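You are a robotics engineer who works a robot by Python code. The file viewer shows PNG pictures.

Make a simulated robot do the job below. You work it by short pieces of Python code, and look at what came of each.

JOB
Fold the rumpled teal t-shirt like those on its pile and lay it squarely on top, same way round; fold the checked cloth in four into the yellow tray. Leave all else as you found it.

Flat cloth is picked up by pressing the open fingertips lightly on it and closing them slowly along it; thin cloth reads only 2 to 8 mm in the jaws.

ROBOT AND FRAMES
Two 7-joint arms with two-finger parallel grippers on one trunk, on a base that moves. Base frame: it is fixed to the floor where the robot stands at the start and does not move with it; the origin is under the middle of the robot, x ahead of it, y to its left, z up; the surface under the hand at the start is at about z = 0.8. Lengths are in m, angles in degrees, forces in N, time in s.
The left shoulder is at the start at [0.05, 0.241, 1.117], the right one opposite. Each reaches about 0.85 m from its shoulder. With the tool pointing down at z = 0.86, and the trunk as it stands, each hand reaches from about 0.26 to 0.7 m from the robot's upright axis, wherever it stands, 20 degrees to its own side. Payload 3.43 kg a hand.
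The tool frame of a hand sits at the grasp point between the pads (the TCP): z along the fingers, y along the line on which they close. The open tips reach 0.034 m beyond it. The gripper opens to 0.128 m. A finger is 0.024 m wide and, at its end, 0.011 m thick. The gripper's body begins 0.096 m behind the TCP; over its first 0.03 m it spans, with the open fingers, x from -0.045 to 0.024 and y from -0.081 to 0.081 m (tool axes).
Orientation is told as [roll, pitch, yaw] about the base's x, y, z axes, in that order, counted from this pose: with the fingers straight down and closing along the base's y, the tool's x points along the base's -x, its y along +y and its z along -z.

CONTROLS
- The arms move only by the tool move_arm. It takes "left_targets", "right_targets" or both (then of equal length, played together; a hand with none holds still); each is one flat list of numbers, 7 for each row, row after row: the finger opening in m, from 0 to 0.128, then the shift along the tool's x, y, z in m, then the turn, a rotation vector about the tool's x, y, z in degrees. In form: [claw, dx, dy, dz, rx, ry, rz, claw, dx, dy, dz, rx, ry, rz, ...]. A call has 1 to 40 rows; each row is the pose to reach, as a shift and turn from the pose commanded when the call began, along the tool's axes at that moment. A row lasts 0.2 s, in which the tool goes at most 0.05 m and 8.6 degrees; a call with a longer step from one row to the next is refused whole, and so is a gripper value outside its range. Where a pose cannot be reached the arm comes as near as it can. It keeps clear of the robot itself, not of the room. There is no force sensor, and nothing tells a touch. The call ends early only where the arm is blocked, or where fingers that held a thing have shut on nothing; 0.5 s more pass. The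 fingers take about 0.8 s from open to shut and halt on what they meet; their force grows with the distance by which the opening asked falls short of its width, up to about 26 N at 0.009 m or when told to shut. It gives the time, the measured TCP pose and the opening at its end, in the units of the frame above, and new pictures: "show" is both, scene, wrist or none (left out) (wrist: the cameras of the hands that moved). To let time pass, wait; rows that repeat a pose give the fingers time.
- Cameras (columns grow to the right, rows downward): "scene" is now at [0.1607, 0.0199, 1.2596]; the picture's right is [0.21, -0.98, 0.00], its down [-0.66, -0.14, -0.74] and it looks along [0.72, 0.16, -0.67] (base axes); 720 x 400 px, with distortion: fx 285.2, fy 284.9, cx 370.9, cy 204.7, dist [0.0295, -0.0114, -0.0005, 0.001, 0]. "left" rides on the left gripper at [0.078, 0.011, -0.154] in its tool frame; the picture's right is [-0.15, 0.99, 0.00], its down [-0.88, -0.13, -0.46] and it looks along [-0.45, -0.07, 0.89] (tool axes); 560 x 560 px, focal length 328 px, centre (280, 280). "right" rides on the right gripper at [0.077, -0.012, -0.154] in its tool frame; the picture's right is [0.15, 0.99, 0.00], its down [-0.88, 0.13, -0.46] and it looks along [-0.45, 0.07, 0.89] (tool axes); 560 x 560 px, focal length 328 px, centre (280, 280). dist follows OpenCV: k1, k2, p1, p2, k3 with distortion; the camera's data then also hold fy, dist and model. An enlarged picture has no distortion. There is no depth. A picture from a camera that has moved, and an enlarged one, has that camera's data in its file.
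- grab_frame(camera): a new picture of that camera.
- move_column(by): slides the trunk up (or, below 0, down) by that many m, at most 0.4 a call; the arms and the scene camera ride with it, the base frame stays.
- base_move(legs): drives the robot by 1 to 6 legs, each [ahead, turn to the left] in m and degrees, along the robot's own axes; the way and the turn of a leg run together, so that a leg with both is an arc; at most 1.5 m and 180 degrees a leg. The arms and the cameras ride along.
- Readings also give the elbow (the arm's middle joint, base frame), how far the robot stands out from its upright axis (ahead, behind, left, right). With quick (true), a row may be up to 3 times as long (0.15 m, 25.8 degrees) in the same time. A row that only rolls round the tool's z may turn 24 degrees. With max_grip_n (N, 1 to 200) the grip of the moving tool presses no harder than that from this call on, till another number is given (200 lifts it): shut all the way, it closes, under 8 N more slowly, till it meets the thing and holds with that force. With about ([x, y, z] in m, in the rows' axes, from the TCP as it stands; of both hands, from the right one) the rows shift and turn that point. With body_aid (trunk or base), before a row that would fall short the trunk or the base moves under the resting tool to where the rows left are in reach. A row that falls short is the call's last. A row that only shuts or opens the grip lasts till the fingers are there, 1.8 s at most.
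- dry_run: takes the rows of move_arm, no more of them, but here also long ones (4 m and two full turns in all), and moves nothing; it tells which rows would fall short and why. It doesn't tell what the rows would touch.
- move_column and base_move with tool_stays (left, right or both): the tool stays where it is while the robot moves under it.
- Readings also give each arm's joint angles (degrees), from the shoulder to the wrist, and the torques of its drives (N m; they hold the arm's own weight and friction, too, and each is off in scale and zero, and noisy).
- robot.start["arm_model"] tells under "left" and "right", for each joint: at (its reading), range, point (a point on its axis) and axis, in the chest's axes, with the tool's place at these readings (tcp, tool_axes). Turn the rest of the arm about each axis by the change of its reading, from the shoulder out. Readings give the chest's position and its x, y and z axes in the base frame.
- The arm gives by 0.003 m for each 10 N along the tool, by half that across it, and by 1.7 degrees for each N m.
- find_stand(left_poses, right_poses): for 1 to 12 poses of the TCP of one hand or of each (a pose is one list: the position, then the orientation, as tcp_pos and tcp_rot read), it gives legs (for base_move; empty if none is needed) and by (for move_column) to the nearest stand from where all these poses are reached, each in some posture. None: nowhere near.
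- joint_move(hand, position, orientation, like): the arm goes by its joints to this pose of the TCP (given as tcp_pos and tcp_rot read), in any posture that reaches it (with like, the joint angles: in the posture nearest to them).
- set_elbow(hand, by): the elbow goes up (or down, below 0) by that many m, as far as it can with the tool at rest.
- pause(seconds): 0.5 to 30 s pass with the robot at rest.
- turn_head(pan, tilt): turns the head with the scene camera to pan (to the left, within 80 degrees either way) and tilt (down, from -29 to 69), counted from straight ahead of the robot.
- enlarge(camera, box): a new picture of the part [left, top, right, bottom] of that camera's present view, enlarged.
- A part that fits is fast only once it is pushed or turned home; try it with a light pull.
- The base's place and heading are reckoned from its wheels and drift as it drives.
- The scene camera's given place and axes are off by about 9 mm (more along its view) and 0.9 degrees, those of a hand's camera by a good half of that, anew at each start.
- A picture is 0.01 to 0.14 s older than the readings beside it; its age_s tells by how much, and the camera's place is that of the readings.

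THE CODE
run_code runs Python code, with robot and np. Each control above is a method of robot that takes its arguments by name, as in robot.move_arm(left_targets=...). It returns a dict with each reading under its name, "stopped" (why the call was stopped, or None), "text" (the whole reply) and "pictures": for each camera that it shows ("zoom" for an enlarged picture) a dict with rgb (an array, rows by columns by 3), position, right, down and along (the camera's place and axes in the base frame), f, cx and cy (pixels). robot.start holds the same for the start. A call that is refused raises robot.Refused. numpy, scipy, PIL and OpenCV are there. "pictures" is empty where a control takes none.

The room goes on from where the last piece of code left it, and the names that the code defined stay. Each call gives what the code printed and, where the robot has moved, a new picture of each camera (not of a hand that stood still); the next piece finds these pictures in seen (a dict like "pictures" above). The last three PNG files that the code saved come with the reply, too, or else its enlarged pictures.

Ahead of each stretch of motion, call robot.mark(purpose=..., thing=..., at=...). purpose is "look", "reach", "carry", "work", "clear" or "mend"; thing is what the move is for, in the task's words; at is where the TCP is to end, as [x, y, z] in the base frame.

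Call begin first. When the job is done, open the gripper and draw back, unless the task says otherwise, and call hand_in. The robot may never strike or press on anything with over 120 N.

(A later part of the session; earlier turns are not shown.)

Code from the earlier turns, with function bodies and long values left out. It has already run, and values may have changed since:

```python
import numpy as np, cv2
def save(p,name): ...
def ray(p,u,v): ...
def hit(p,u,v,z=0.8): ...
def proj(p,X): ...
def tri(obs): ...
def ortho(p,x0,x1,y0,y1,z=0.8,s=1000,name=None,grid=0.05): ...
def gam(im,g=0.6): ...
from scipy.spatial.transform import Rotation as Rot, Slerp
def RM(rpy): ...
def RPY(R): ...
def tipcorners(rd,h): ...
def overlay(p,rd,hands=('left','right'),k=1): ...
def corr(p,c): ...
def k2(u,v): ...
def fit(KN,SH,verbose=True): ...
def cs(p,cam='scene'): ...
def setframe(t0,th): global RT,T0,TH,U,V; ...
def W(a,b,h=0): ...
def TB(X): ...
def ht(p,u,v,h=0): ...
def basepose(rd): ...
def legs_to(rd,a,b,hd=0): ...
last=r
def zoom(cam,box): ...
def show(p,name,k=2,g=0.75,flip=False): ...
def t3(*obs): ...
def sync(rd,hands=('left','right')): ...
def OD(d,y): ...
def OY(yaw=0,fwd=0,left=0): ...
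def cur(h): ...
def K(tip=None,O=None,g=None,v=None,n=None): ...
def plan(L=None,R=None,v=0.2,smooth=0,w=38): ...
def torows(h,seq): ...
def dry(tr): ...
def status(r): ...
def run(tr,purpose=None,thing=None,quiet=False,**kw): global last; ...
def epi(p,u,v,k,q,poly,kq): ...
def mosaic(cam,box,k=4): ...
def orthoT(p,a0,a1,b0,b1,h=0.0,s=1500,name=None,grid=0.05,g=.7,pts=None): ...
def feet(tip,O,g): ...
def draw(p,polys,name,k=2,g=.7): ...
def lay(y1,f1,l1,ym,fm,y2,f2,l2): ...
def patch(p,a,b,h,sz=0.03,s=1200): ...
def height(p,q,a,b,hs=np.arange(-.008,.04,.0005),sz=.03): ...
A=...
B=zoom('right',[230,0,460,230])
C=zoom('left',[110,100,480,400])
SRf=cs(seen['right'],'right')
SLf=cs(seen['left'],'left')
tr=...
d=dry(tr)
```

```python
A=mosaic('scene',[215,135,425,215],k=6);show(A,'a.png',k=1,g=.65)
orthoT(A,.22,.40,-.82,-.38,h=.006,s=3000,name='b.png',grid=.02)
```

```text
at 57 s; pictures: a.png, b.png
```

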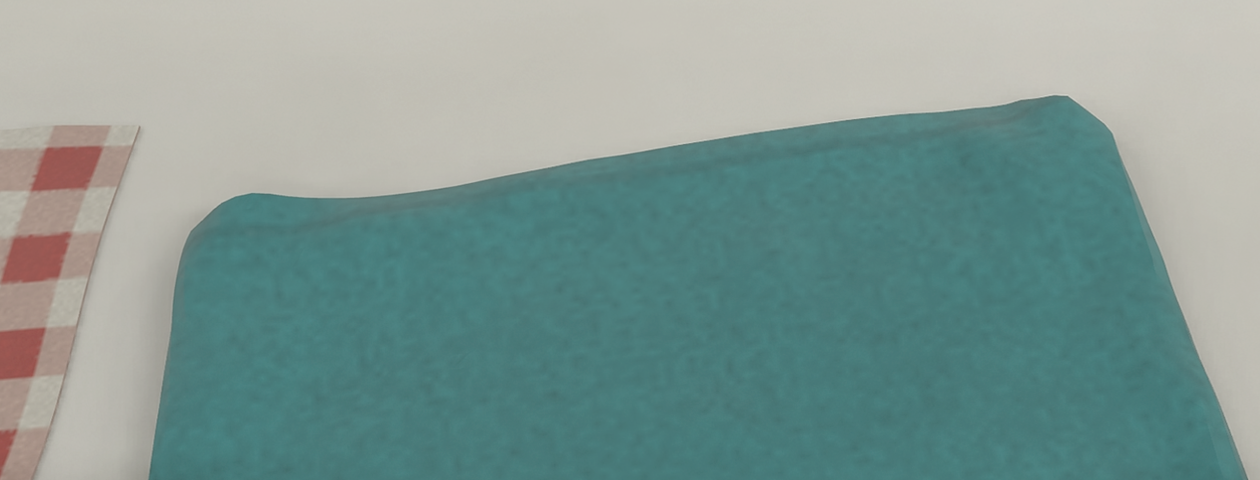

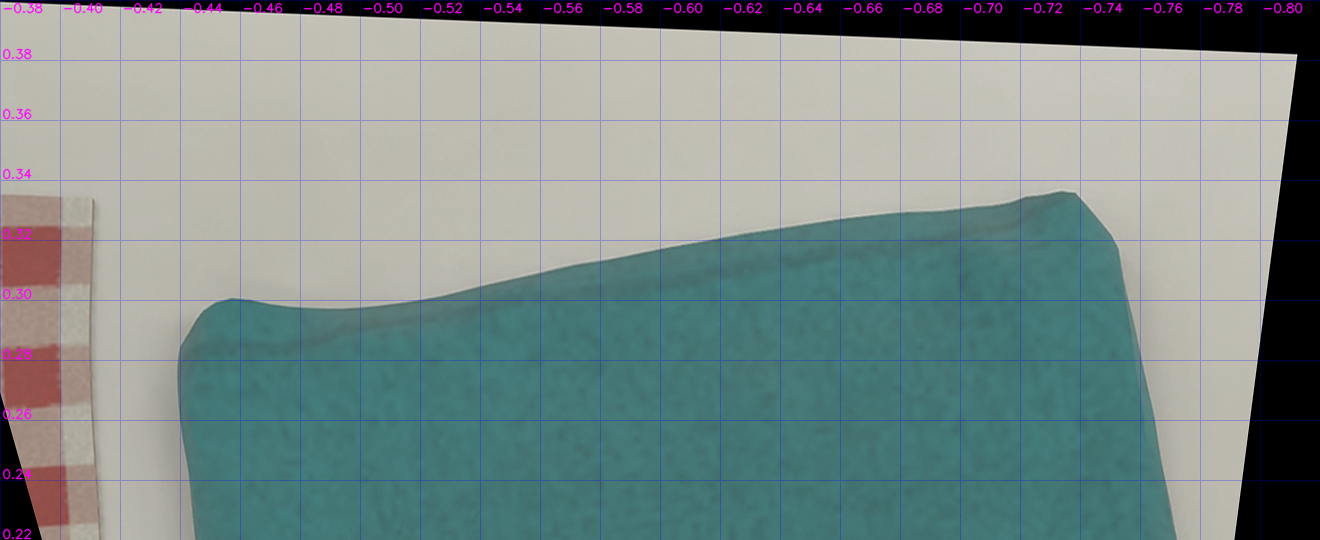

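```python
p,O,g=cur('left')
gl=np.array([0.277,-0.452,0]);OL=OY(6)
run(plan(L=[K(g=0.024,n=2)]),'clear','rumpled teal t-shirt (left shoulder)',quiet=True)
tr=plan(L=[K(p-O[:,2]*0.075,g=0.028,v=0.14),K([0.10,-0.47,0.09],OY(-22,fwd=-6,left=-5),0.038),K([0.23,-0.455,0.07],OY(2)),K(gl+[0,0,.04],OL)],v=0.2,smooth=2)
d=dry(tr)
r=run(tr,'reach','rumpled teal t-shirt (left hem corner)')
C=zoom('left',[170,130,390,350]);draw(C,feet(gl+[0,0,.002],OL,.038),'a.png',k=1.6)
```

```text
rows 13 | every row is in reach
left tip [ 0.2772 -0.4521  0.0396] err [ 0.2 -0.1 -0.4] open 0.0386 q [89.5, 43.5, -90.7, 87.9, -90.3, 89.1, -128.4] tq [14.04, -0.58, 6.32, 1.42, -0.1, -0.04, 0.19]
right tip [-0.0421 -0.8116 -0.0195] err [-0.1  0.4  0.5] open 0.0027 q [103.7, 37.1, -122.5, 140.4, -89.4, 59.6, 5.9] tq [8.58, -0.96, 3.75, 2.28, 0.28, -0.03, 0.07]
at 62 s; pictures: scene, left, a.png
```

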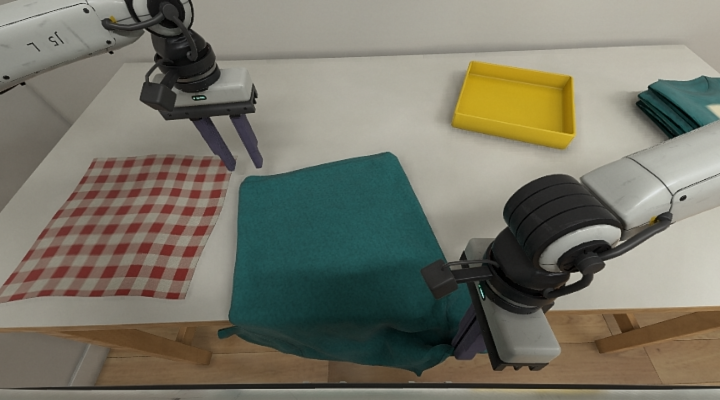

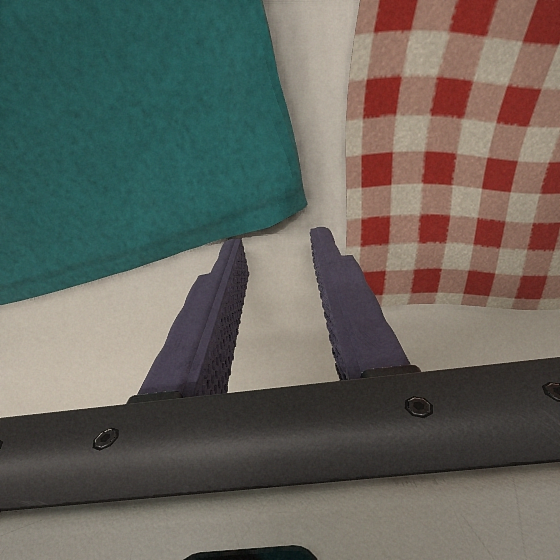

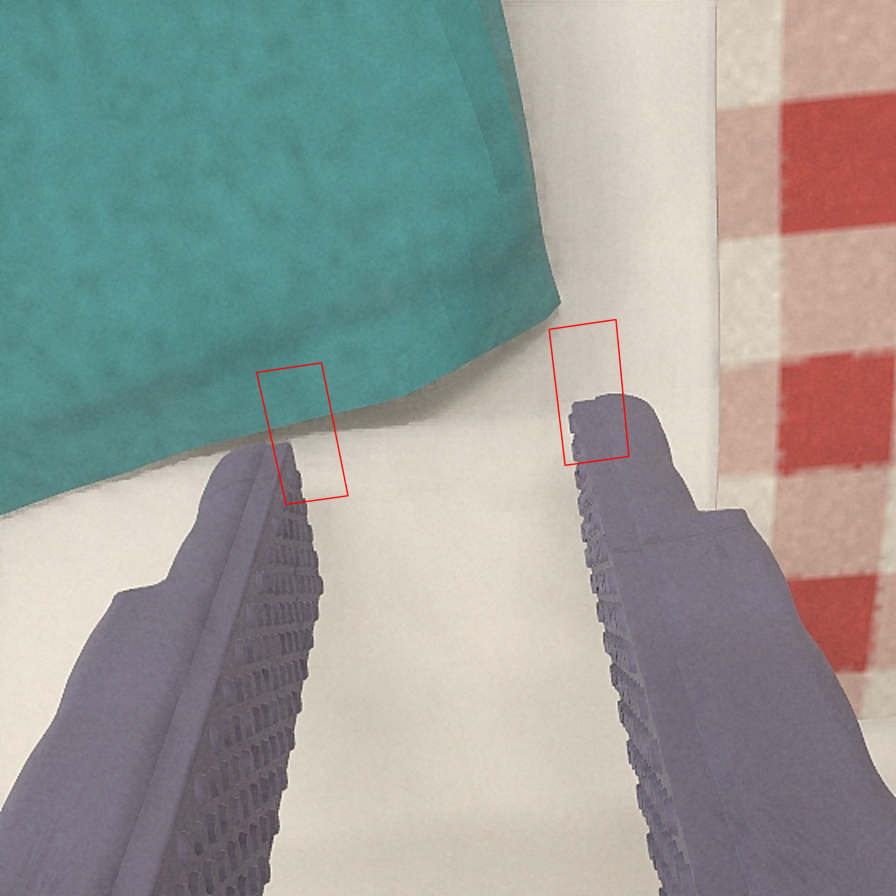

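```python
def hk(p,u,v,k,h): return np.round(ht(p,(u-(k-1)/2)/k,(v-(k-1)/2)/k,h),4)
c1=hk(C,560,303,1.6,.005);c2=hk(C,502,0,1.6,.003);print(c1,c2,hk(C,400,398,1.6,.015),hk(C,716,300,1.6,.001))
d=(c1-c2);d[2]=0;d/=np.linalg.norm(d);n=np.array([-d[1],d[0],0]);print(d)
OL=OY(np.degrees(np.arctan2(d[1],d[0])))
gl=c1-d*0.012-n*0.013;gl[2]=0
draw(C,feet(gl+[0,0,.002],OL,.036),'a.png',k=1.6)
r=run(plan(L=[K(gl+[0,0,.018],OL,.036,v=0.1),K(gl+[0,0,.001],v=0.05)]),'reach','rumpled teal t-shirt (left hem corner)')
r=run(plan(L=[K(g=0.0,n=5)]))
C=zoom('left',[170,130,390,350]);show(C,'b.png',k=1.6)
```

```text
[ 0.2581 -0.4327  0.005 ] [ 0.2136 -0.4407  0.003 ] [ 0.2696 -0.4587  0.015 ] [ 0.2598 -0.407   0.001 ]
[0.9842 0.1769 0.    ]
left tip [ 0.2492 -0.4481  0.0046] err [ 0.3 -0.4  3.6] open 0.0357 q [86.7, 47.8, -93.4, 95.7, -93.0, 84.0, -120.5] tq [9.76, 0.27, 4.09, 1.26, -0.06, 0.05, 0.1]
right tip [-0.0422 -0.8117 -0.0197] err [-0.2  0.3  0.3] open 0.0027 q [103.5, 37.1, -122.6, 140.3, -89.7, 59.5, 5.9] tq [8.4, -1.79, 4.01, 2.17, 0.26, -0.01, 0.06]
left tip [ 0.2495 -0.449   0.0049] err [ 0.8 -1.1  3.9] open 0.0038 q [86.7, 47.8, -93.2, 95.4, -92.5, 84.1, -121.0] tq [9.41, 0.88, 3.92, 0.73, -0.16, 0.27, 0.07]
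right tip [-0.0422 -0.8118 -0.0196] err [-0.2  0.2  0.4] open 0.0027 q [103.5, 37.1, -122.6, 140.3, -89.7, 59.6, 5.9] tq [8.7, -1.6, 3.66, 2.1, 0.27, -0.06, 0.09]
at 66 s; pictures: scene, left, a.png, b.png
```

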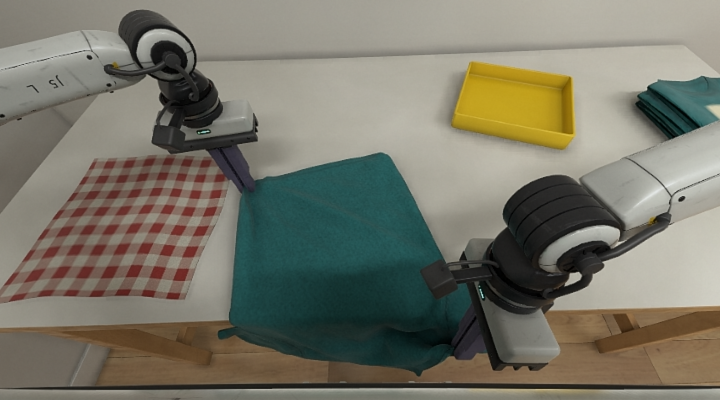

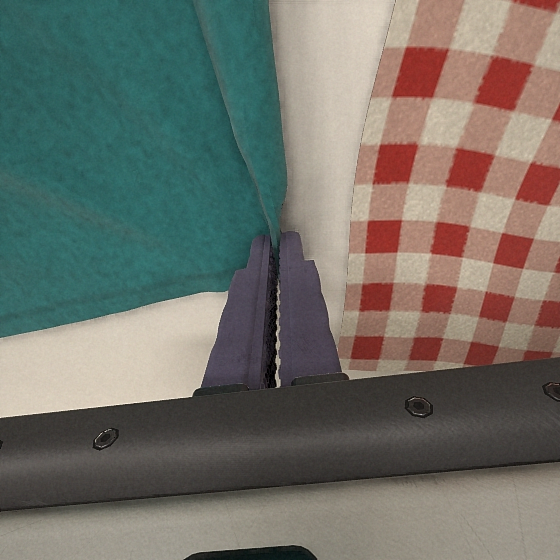

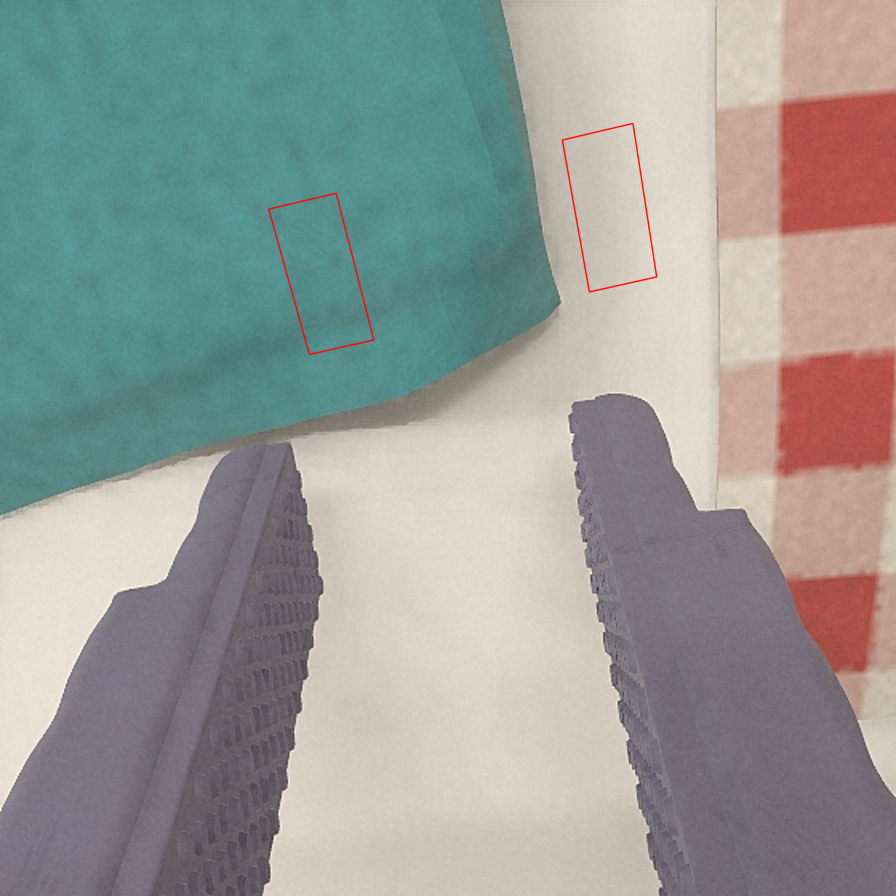

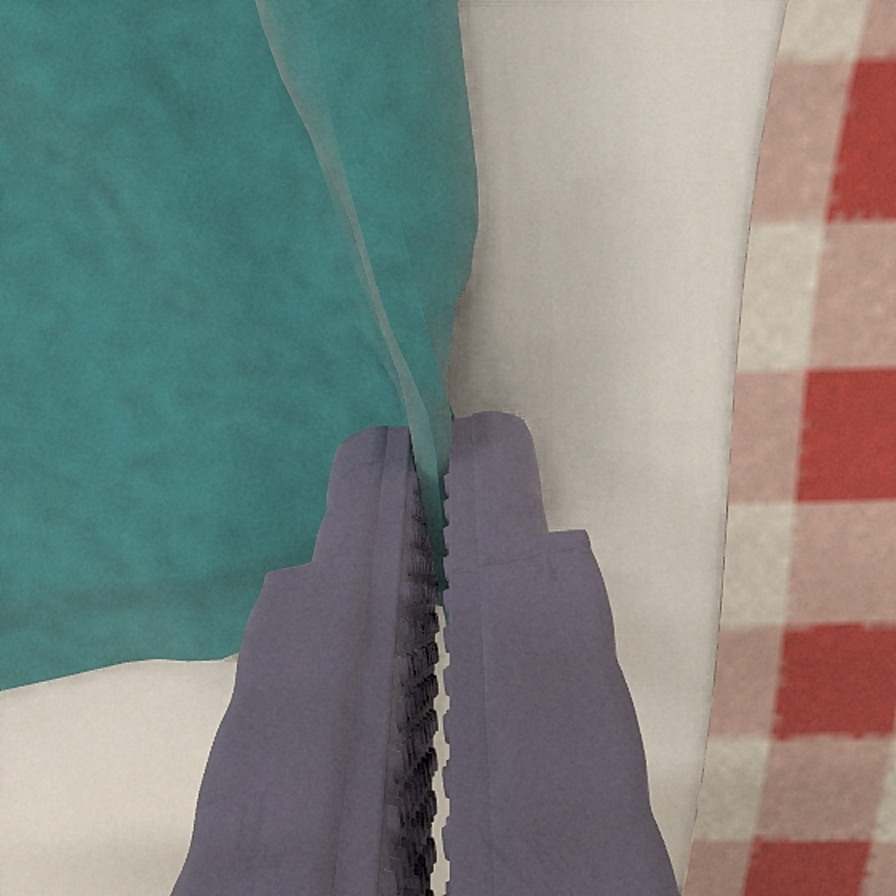

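```python
p,O,g=cur('right')
gr=np.array([0.298,-0.732,0]);OR_=OY(12)
run(plan(R=[K(g=0.024,n=2)]),'clear','rumpled teal t-shirt (right shoulder)',quiet=True)
tr=plan(R=[K(p-O[:,2]*0.075,g=0.028,v=0.14),K([0.10,-0.79,0.09],OY(-50,fwd=-6,left=2),0.038),K([0.24,-0.745,0.07],OY(0)),K(gr+[0,0,.04],OR_)],v=0.2,smooth=2,w=41)
d=dry(tr)
r=run(tr,'reach','rumpled teal t-shirt (right hem corner)')
B=zoom('right',[170,130,390,350]);draw(B,feet(gr+[0,0,.002],OR_,.038),'a.png',k=1.6)
```

```text
rows 17 | every row is in reach
left tip [ 0.2494 -0.4492  0.0049] err [ 0.8 -1.3  3.9] open 0.0038 q [86.7, 47.7, -93.2, 95.4, -92.6, 84.1, -120.8] tq [9.52, -0.07, 4.06, 1.16, -0.1, 0.19, 0.11]
right tip [ 0.297  -0.7325  0.0402] err [-1.  -0.5  0.2] open 0.0376 q [96.3, 8.7, -102.7, 65.5, -79.3, 82.1, -137.9] tq [15.53, -0.26, 4.88, -0.08, -0.02, 0.04, 0.13]
at 72 s; pictures: scene, right, a.png
```

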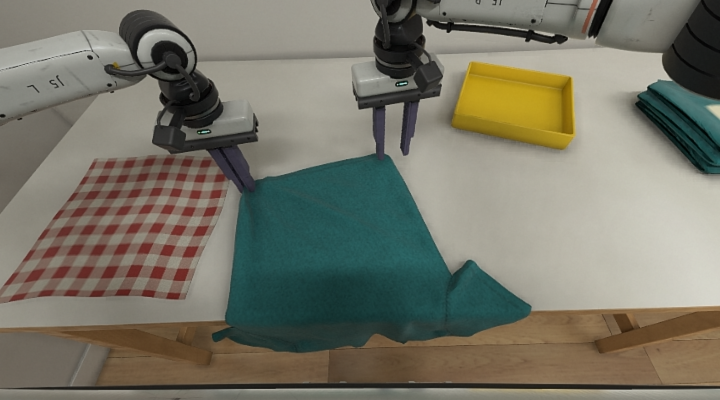

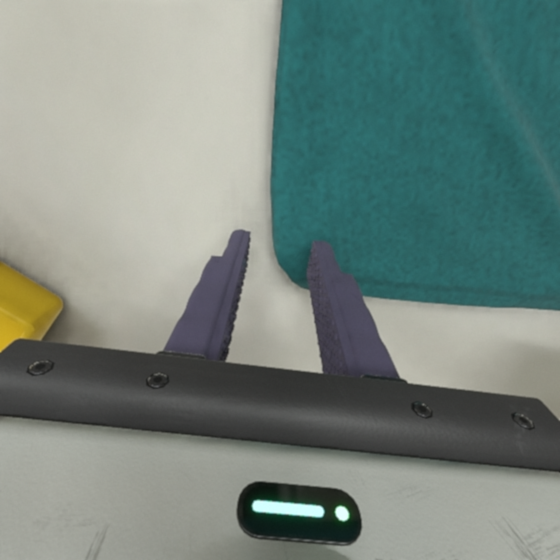

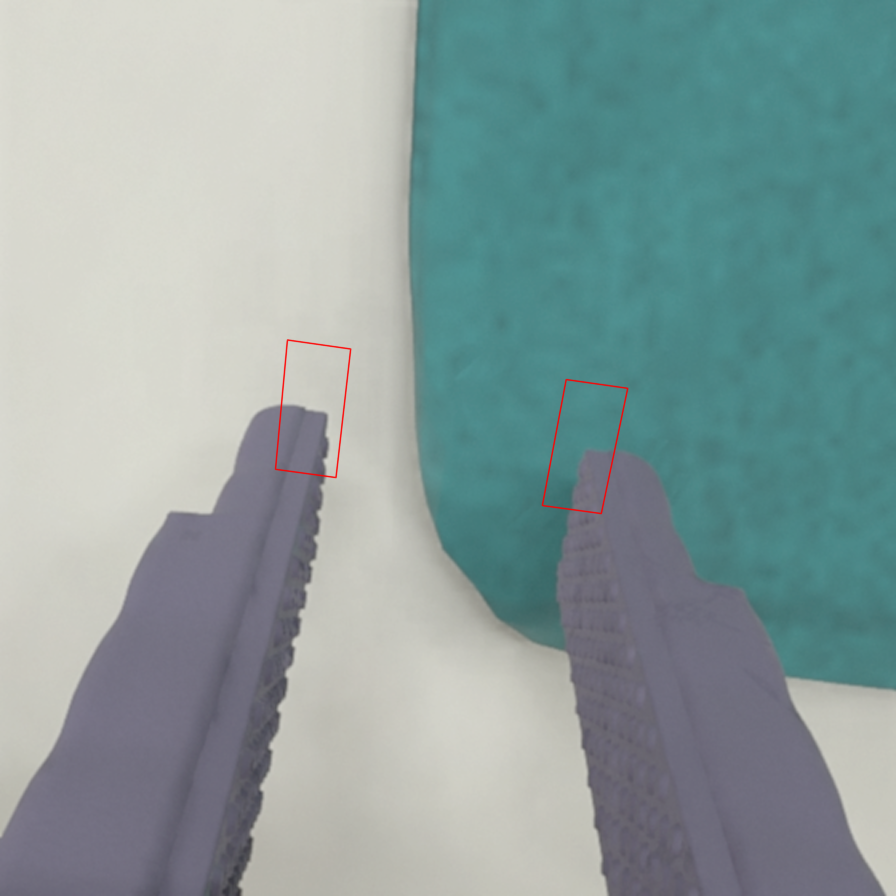

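```python
c1=hk(B,442,548,1.6,.005);c2=hk(B,417,0,1.6,.003);c3=hk(B,410,230,1.6,.003);print(c1,c2,c3,hk(B,498,618,1.6,.01),hk(B,880,688,1.6,.005))
d=(c3-c2);d[2]=0;d/=np.linalg.norm(d);n=np.array([-d[1],d[0],0]);print(d)
OR_=OY(15,left=6);d=np.array([np.cos(np.radians(15)),np.sin(np.radians(15)),0]);n=np.array([-d[1],d[0],0])
gr=c1-d*0.004+n*0.008;gr[2]=0
draw(B,feet(gr+[0,0,.002],OR_,.038),'a.png',k=1.6)
r=run(plan(R=[K(gr+[0,0,.018],OR_,.038,v=0.1),K(gr+[0,0,.001],v=0.05)]),'reach','rumpled teal t-shirt (right hem corner)')
r=run(plan(R=[K(g=0.0,n=5)]))
B=zoom('right',[170,130,390,350]);show(B,'b.png',k=1.6)
```

```text
[ 0.3189 -0.7256  0.005 ] [ 0.2343 -0.7607  0.003 ] [ 0.2675 -0.7501  0.003 ] [ 0.3265 -0.7118  0.01  ] [ 0.3174 -0.6359  0.005 ]
[0.9526 0.3042 0.    ]
left tip [ 0.2492 -0.4491  0.0049] err [ 0.6 -1.3  3.9] open 0.0038 q [86.6, 47.7, -93.3, 95.4, -92.7, 84.0, -120.8] tq [10.01, 0.04, 4.01, 1.35, 0.1, 0.39, 0.08]
right tip [ 0.3127 -0.7198  0.0051] err [-0.3 -0.9  4.1] open 0.0376 q [90.9, 8.9, -101.4, 61.1, -79.8, 76.1, -145.6] tq [12.1, -1.12, 3.3, 0.78, 0.16, -0.21, 0.17]
left tip [ 0.2493 -0.4492  0.0049] err [ 0.6 -1.3  3.9] open 0.0038 q [86.6, 47.7, -93.3, 95.4, -92.6, 84.1, -120.8] tq [9.79, -0.19, 4.1, 1.24, -0.03, 0.33, 0.15]
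right tip [ 0.3126 -0.7173  0.005 ] err [-0.4  1.4  4. ] open 0.0034 q [90.8, 8.7, -101.2, 60.8, -79.6, 76.0, -145.7] tq [12.57, 0.26, 2.75, 0.42, -0.31, 0.5, 0.12]
at 76 s; pictures: scene, right, a.png, b.png
```

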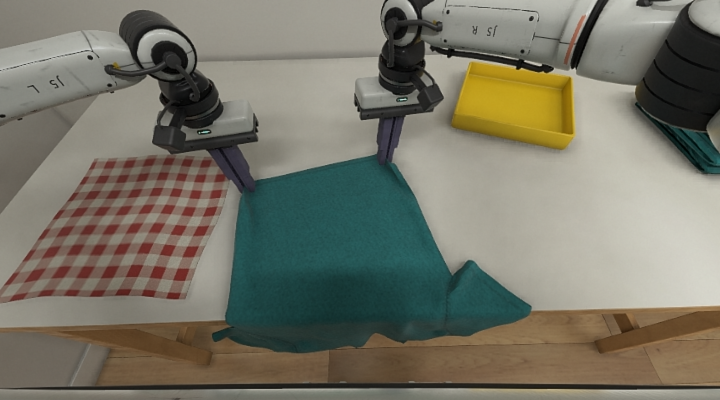

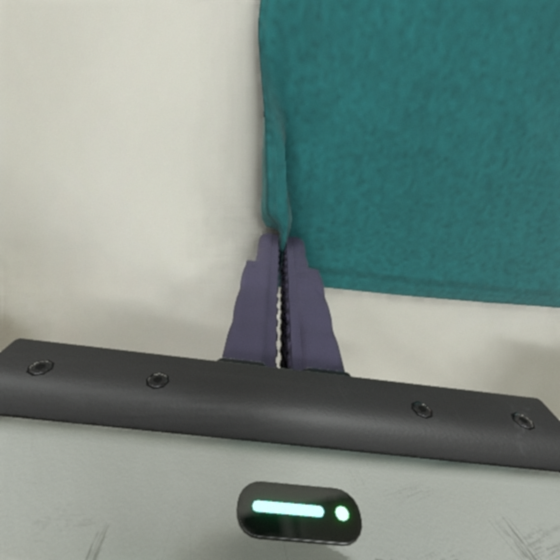

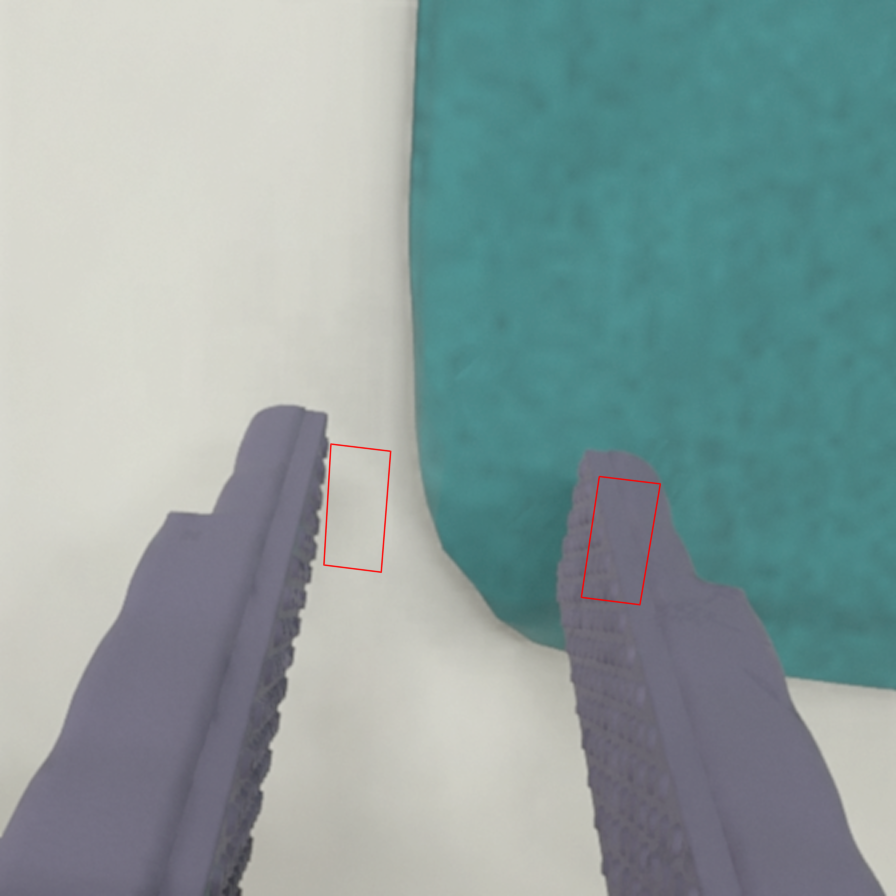

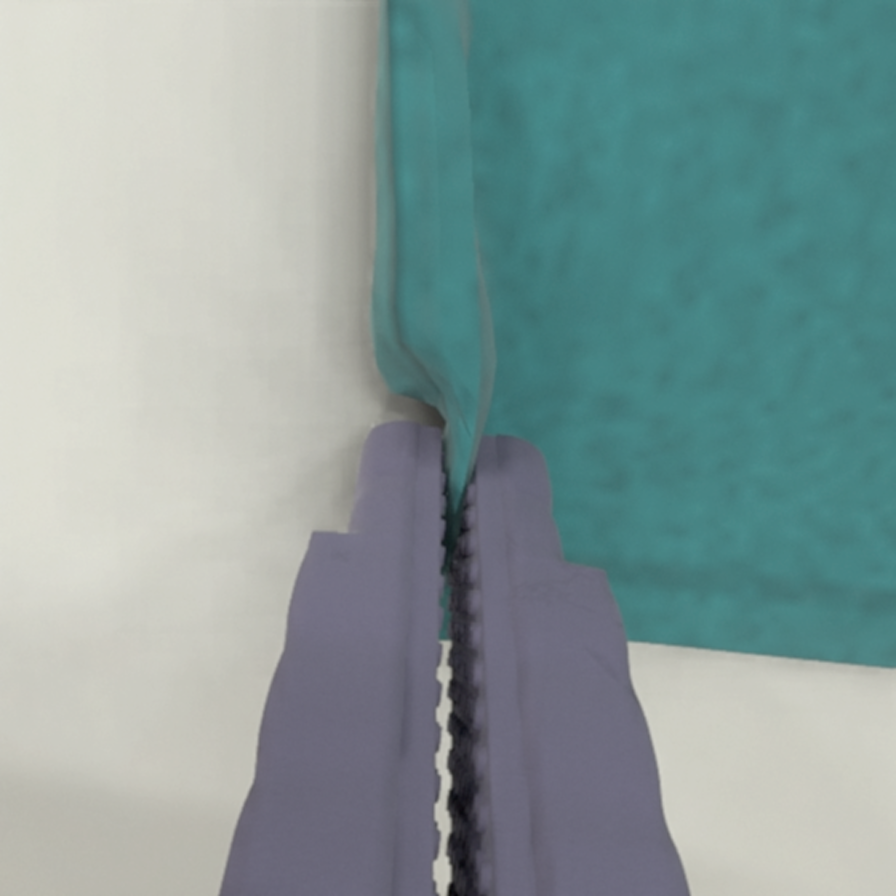

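```python
tr=plan(L=[K([0.265,-0.465,0.05],OY(8,fwd=3)),K([0.33,-0.52,0.10],OY(2,fwd=10)),K([0.425,-0.537,0.10],OY(0,fwd=18))],
        R=[K([0.315,-0.742,0.05],OY(10,fwd=4,left=5)),K([0.345,-0.803,0.10],OY(2,fwd=10,left=3)),K([0.425,-0.822,0.10],OY(0,fwd=18))],v=0.12,smooth=2)
print(np.round([np.linalg.norm(a[0]-b[0]) for a,b in zip(tr['left'],tr['right'])],3))
d=dry(tr)
if 'every row' in d['text']:
    r=run(tr,'work','rumpled teal t-shirt')
    A=mosaic('scene',[170,60,560,350],k=3.4);show(A,'a.png',k=1,g=.7)
```

```text
[0.28  0.28  0.281 0.281 0.282 0.282 0.283 0.283 0.284 0.284 0.284 0.285 0.285]
rows 13 | every row is in reach
left tip [ 0.425  -0.5365  0.1005] err [-0.1  0.6  0.5] open 0.0038 q [93.9, 22.8, -89.5, 63.7, -99.9, 80.0, -137.1] tq [16.57, -0.08, 5.91, 0.76, -0.54, -0.17, 0.11]
right tip [ 0.4251 -0.8222  0.0997] err [ 0.1 -0.2 -0.3] open 0.0029 q [100.6, 15.6, -103.5, 58.0, -87.5, 72.7, -138.3] tq [16.73, 0.13, 4.6, -0.96, -0.49, -0.07, 0.15]
at 79 s; pictures: scene, right, left, a.png
```

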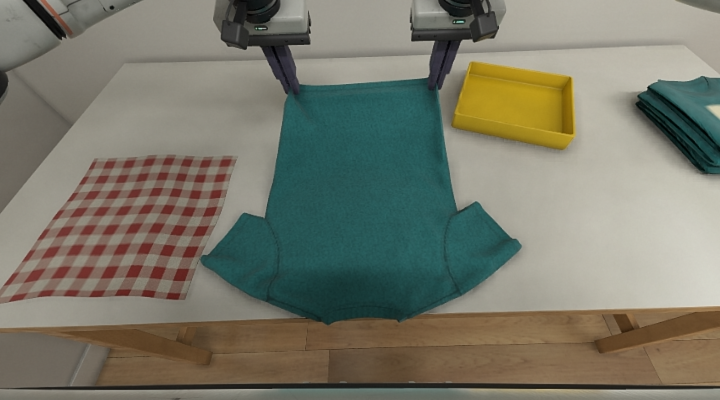

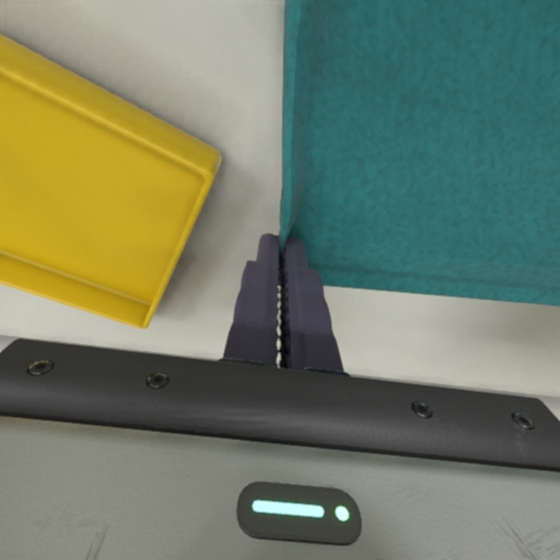

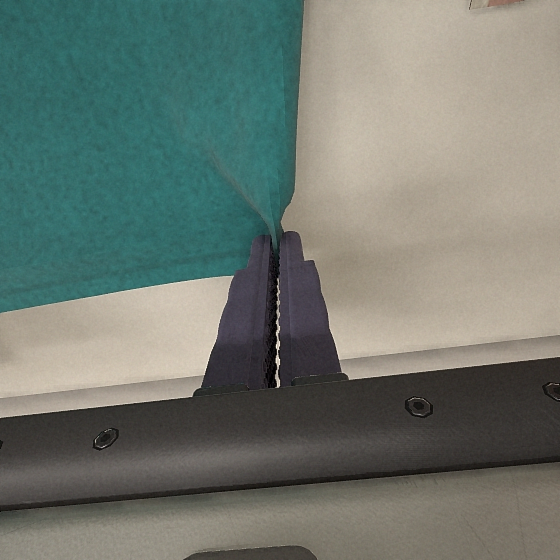

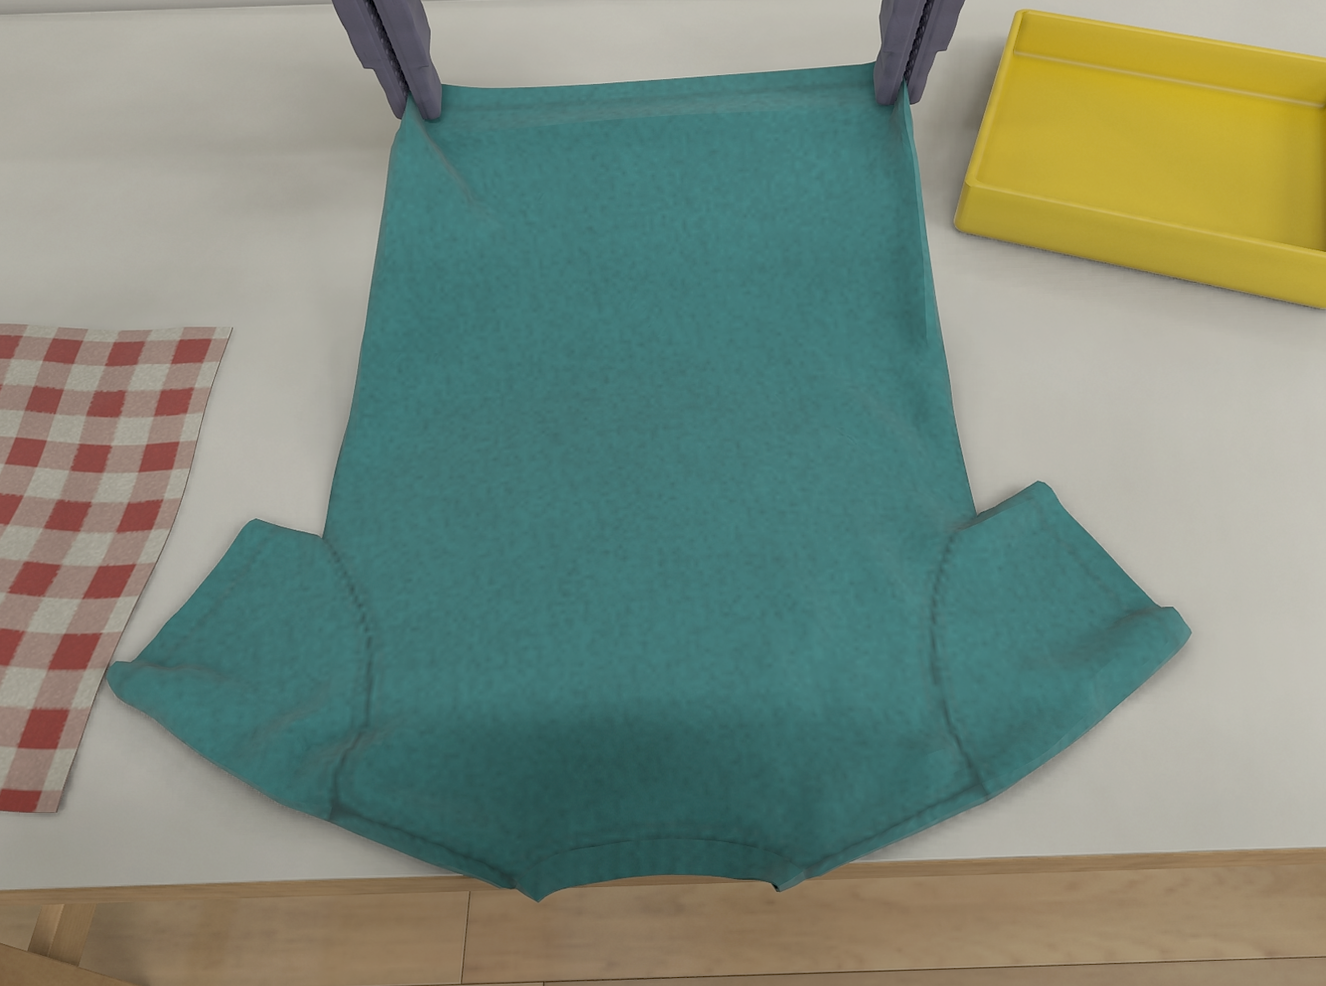

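```python
orthoT(A,-.05,.35,-1.0,-.36,h=.005,s=2000,name='a.png')
pts=dict(neckL=(538,902),neckR=(780,891),shL=(333,820),shR=(987,800),pitL=(323,538),pitR=(977,516),cuffLu=(108,682),cuffRu=(1191,632),cuffLl=(254,519),cuffRl=(1040,481))
for k_,uv in pts.items(): print(k_,hk(A,*uv,1,.006))
```

```text
neckL [-0.0084 -0.6221  0.006 ]
neckR [-0.0068 -0.7251  0.006 ]
shL [ 0.0284 -0.5284  0.006 ]
shR [ 0.0291 -0.8204  0.006 ]
pitL [ 0.1768 -0.4965  0.006 ]
pitR [ 0.1791 -0.845   0.006 ]
cuffLu [ 0.0977 -0.4066  0.006 ]
cuffRu [ 0.1081 -0.9367  0.006 ]
cuffLl [ 0.1901 -0.4567  0.006 ]
cuffRl [ 0.2006 -0.8836  0.006 ]
at 79 s; pictures: a.png
```

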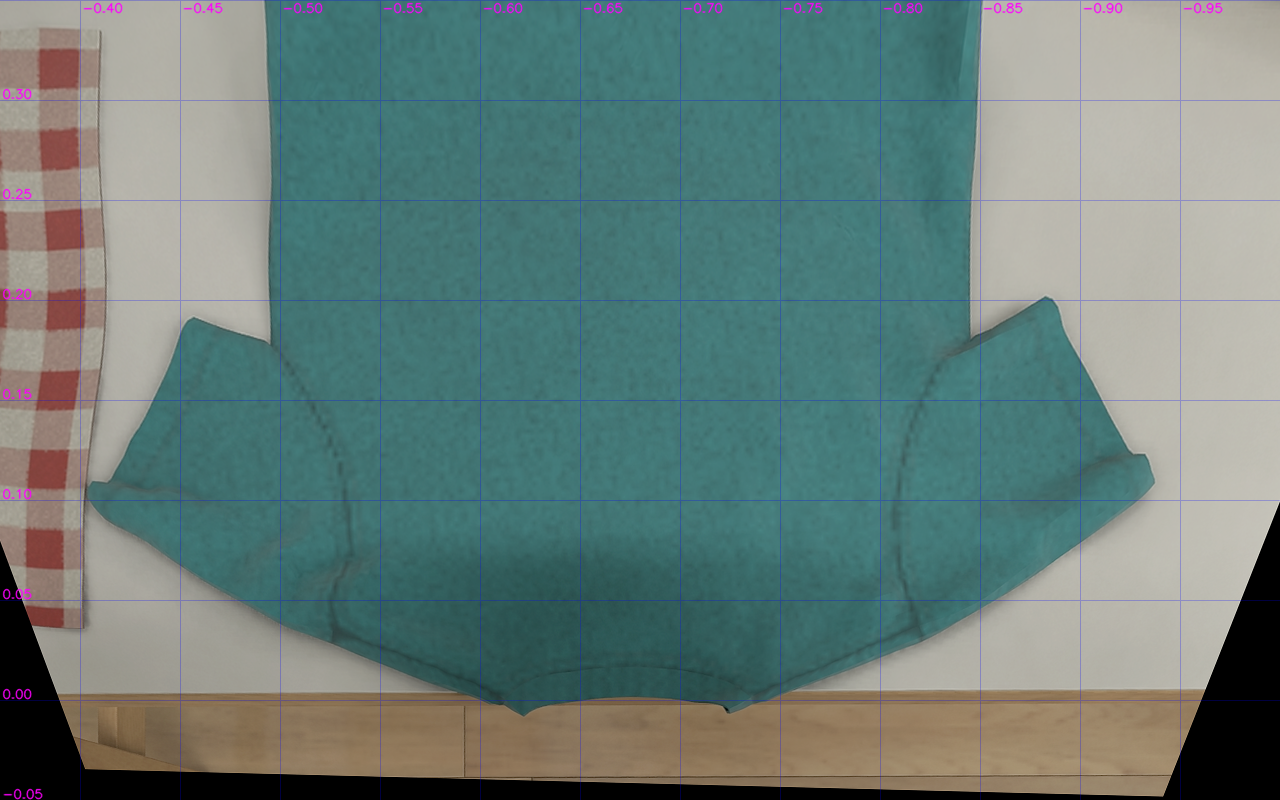

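```python
tr=plan(L=[K([0.45,-0.531,0.10],OY(0,fwd=21)),K([0.466,-0.53,0.055],OY(0,fwd=22)),K([0.471,-0.53,0.014],OY(0,fwd=23))],
        R=[K([0.45,-0.817,0.10],OY(0,fwd=21)),K([0.466,-0.816,0.055],OY(0,fwd=22)),K([0.471,-0.816,0.014],OY(0,fwd=23))],v=0.09,smooth=1)
d=dry(tr)
if 'every row' in d['text']:
    r=run(tr,'work','rumpled teal t-shirt')
    A=mosaic('scene',[170,60,560,350],k=3.4);show(A,'a.png',k=1,g=.7)
    orthoT(A,-.02,.54,-1.0,-.36,h=.005,s=1800,name='b.png')
```

```text
rows 8 | every row is in reach
left tip [ 0.4705 -0.5305  0.0148] err [-0.5 -0.7  0.8] open 0.0038 q [85.3, 18.6, -92.4, 53.1, -106.0, 66.1, -140.2] tq [16.86, 0.65, 4.53, 1.2, -0.33, -0.09, 0.07]
right tip [ 0.4706 -0.8165  0.0144] err [-0.5 -0.5  0.4] open 0.0029 q [90.3, 9.2, -105.7, 45.4, -93.1, 60.3, -141.3] tq [16.72, -0.42, 3.74, -0.38, -0.33, -0.03, 0.13]
at 81 s; pictures: scene, right, left, a.png, b.png
```

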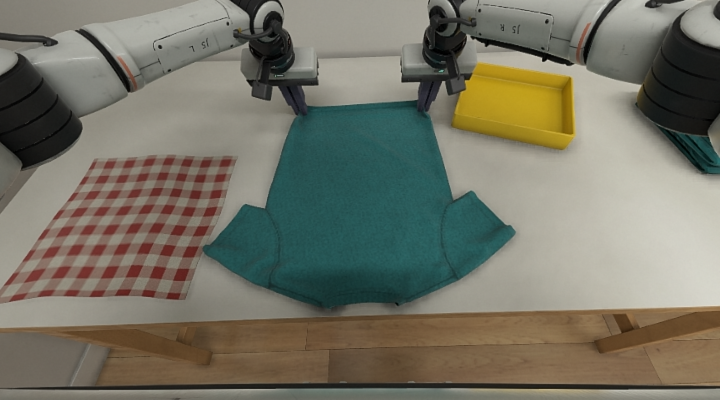

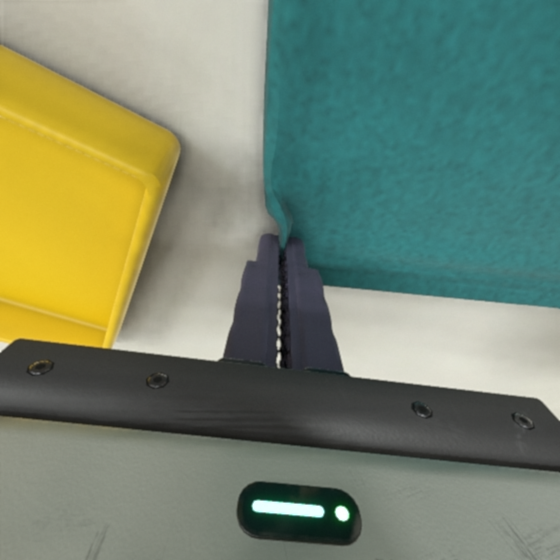

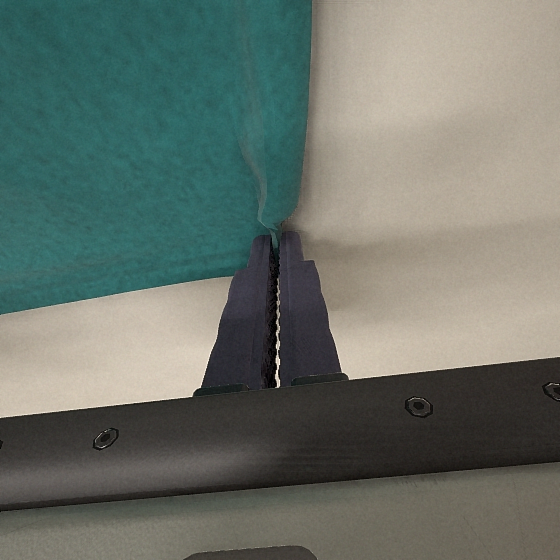

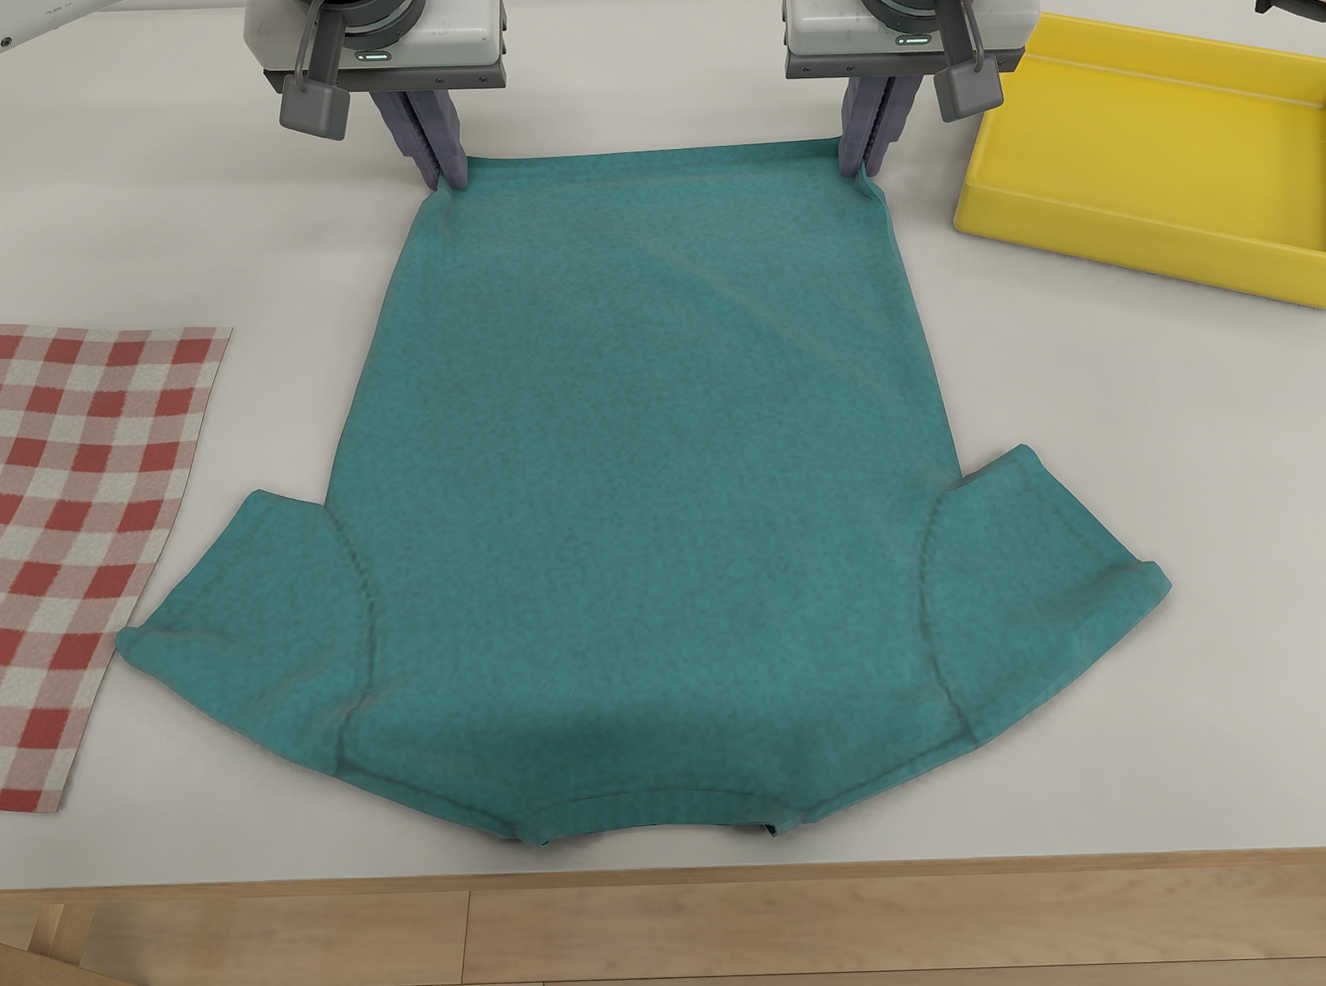

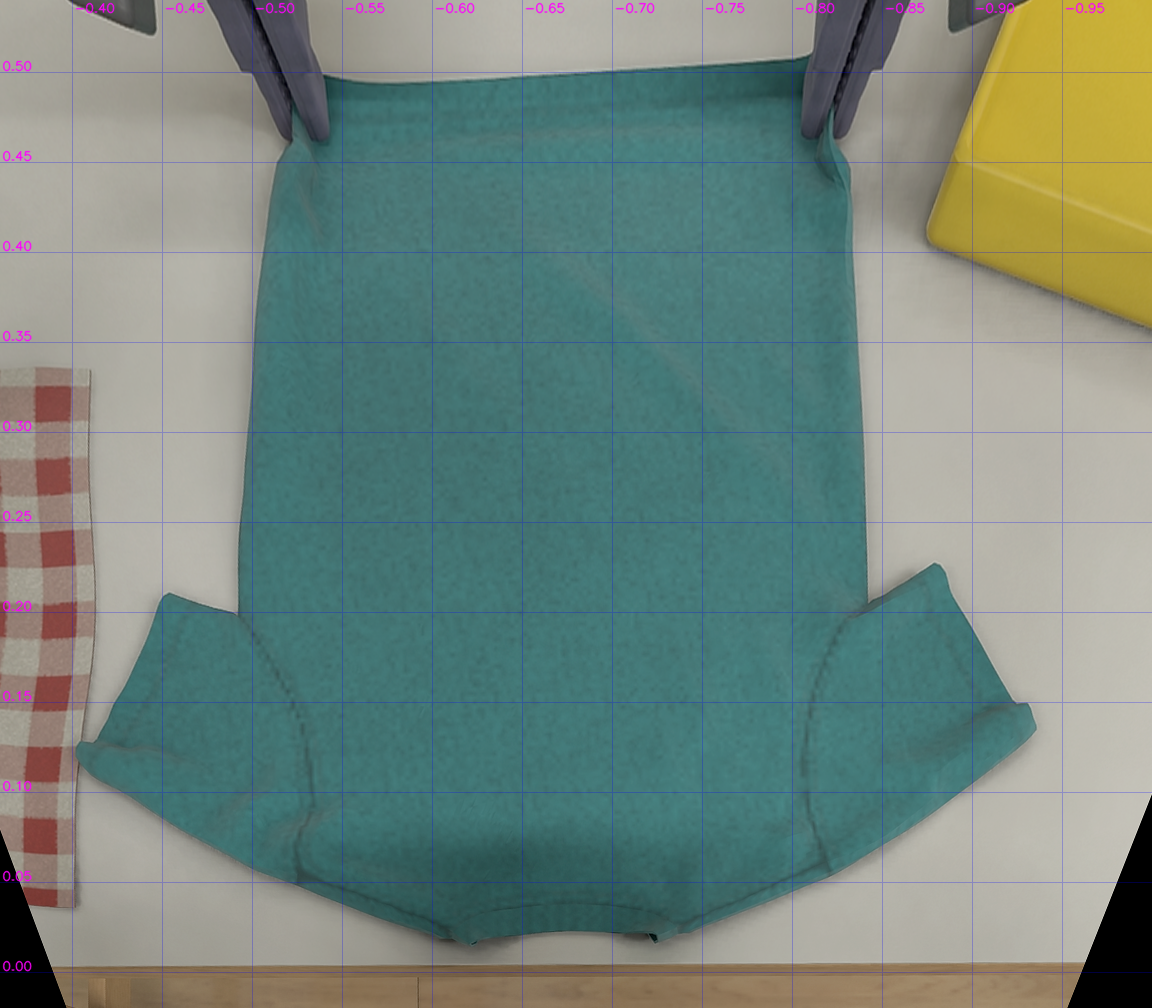

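```python
print('right elbow',TB(last['right_elbow']),'left elbow',TB(last['left_elbow']))
def OE(yaw,lean):
    """down, turned by yaw, fingers leaned toward the camera's side (tool +x) by lean"""
    return OY(yaw)@Rot.from_euler('y',lean,degrees=True).as_matrix()
e=np.array([.58,-.81,0]);n=np.array([.81,.58,0]);CB=-0.670
gs=np.array([0.133,-0.911,0]);OS=OE(125,33);print(OS[:,2])
def arc(p0,p1,hmax,N=6,h0=None):
    p0=np.array(p0,float);p1=np.array(p1,float);out=[]
    for t in np.linspace(0,np.pi,N+1)[1:]:
        s=(1-np.cos(t))/2;q=p0+(p1-p0)*s;q[2]+=hmax*np.sin(t);out.append(q)
    return out
def slerp(O0,O1,t): return O0@Rot.from_rotvec(Rot.from_matrix(O0.T@O1).as_rotvec()*t).as_matrix()
p,O,g=cur('left')
reach=[K(p+[-.012,0,.05],g=0.03,v=0.14),K([0.33,-0.66,0.09],OY(55,fwd=15,left=-12),0.036),K([0.17,-0.82,0.08],OY(110,fwd=17,left=-24)),K(gs-OS[:,2]*0.045+[0,0,.006],OS)]
dry(plan(L=reach,smooth=2,w=41))
Oend=OY(200,fwd=0,left=-22)
pa=arc(gs+[0,0,.008],[0.133,-0.606,0.022],0.115);pr,Or,_=cur('right');pb=arc(pr,[0.471,-0.70,0.022],0.05)
Orend=OY(0,fwd=27,left=-12)
Lk=reach+[K(gs+[0,0,.008])]+[K(q,slerp(OS,Oend,(i+1)/6)) for i,q in enumerate(pa)]
Rk=[K()]*5+[K(q,slerp(Or,Orend,(i+1)/6)) for i,q in enumerate(pb)]
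dry(plan(L=Lk,R=Rk,smooth=0,w=41))
```

```text
right elbow [ 0.1084 -0.9648  0.3151] left elbow [ 0.1122 -0.3724  0.2931]
[ 0.3124 -0.4461 -0.8387]
rows 21 | every row is in reach
rows 35 | left hand would fall short: row 32, 33, 34, 35 (row 32: joint 3, 7 at its end (1 is at the shoulder); short by 0.006 m and 62.0 degrees; another posture of the arm reaches the last pose; with body_aid the robot looks for a place from which the rows are in reach)
right hand would fall short: row 33, 34, 35 (row 33: the arm would meet the robot's body; short by 0.009 m and 1.0 degrees; no clear posture reaches the last pose from here; it does with the base 0.1 m ahead and 0.0 to the left; it does with the tool turned by [21.0, -16.0, 14.0] degrees about the base axes; with body_aid the robot looks for a place from which the rows are in reach)
at 81 s; pictures: scene
```

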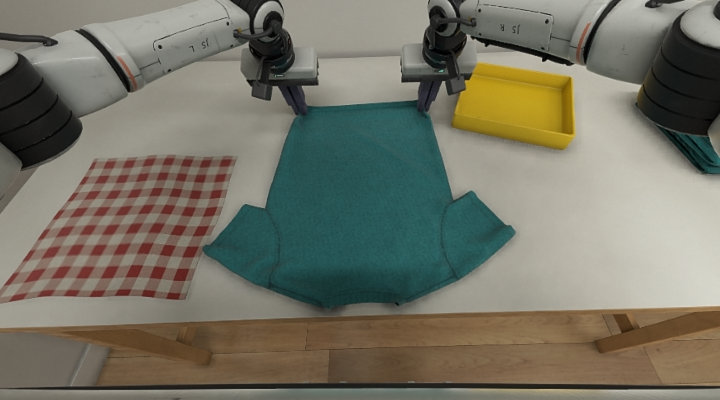

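```python
def foldtry(OS,Oend,Orend,reach):
    Lk=reach+[K(gs+[0,0,.008])]+[K(q,slerp(OS,Oend,(i+1)/6)) for i,q in enumerate(pa)]
    Rk=[K()]*5+[K(q,slerp(Or,Orend,(i+1)/6)) for i,q in enumerate(pb)]
    dry(plan(L=Lk,R=Rk,smooth=0,w=41))
for Oe,Ore in[(OY(200,left=-22),OY(0,fwd=30,left=5)),(OY(180,left=-22),OY(0,fwd=35,left=0)),(OY(160,left=-25,fwd=10),OY(0,fwd=30,left=10)),(OY(180,left=-10),OY(0,fwd=32,left=5)),(OS,OY(0,fwd=32,left=5))]:
    foldtry(OS,Oe,Ore,reach)
```

```text
rows 35 | left hand would fall short: row 32, 33, 34, 35 (row 32: joint 3, 7 at its end (1 is at the shoulder); short by 0.006 m and 62.0 degrees; another posture of the arm reaches the last pose; with body_aid the robot looks for a place from which the rows are in reach)
rows 35 | left hand would fall short: row 35 (row 35: joint 3, 7 at its end (1 is at the shoulder); short by 0.006 m and 68.0 degrees; another posture of the arm reaches the last pose; with body_aid the robot looks for a place from which the rows are in reach)
rows 35 | every row is in reach
rows 35 | left hand would fall short: row 35 (row 35: joint 3, 7 at its end (1 is at the shoulder); short by 0.006 m and 78.0 degrees; another posture of the arm reaches the last pose; with body_aid the robot looks for a place from which the rows are in reach)
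rows 35 | every row is in reach
at 81 s; pictures: scene
```

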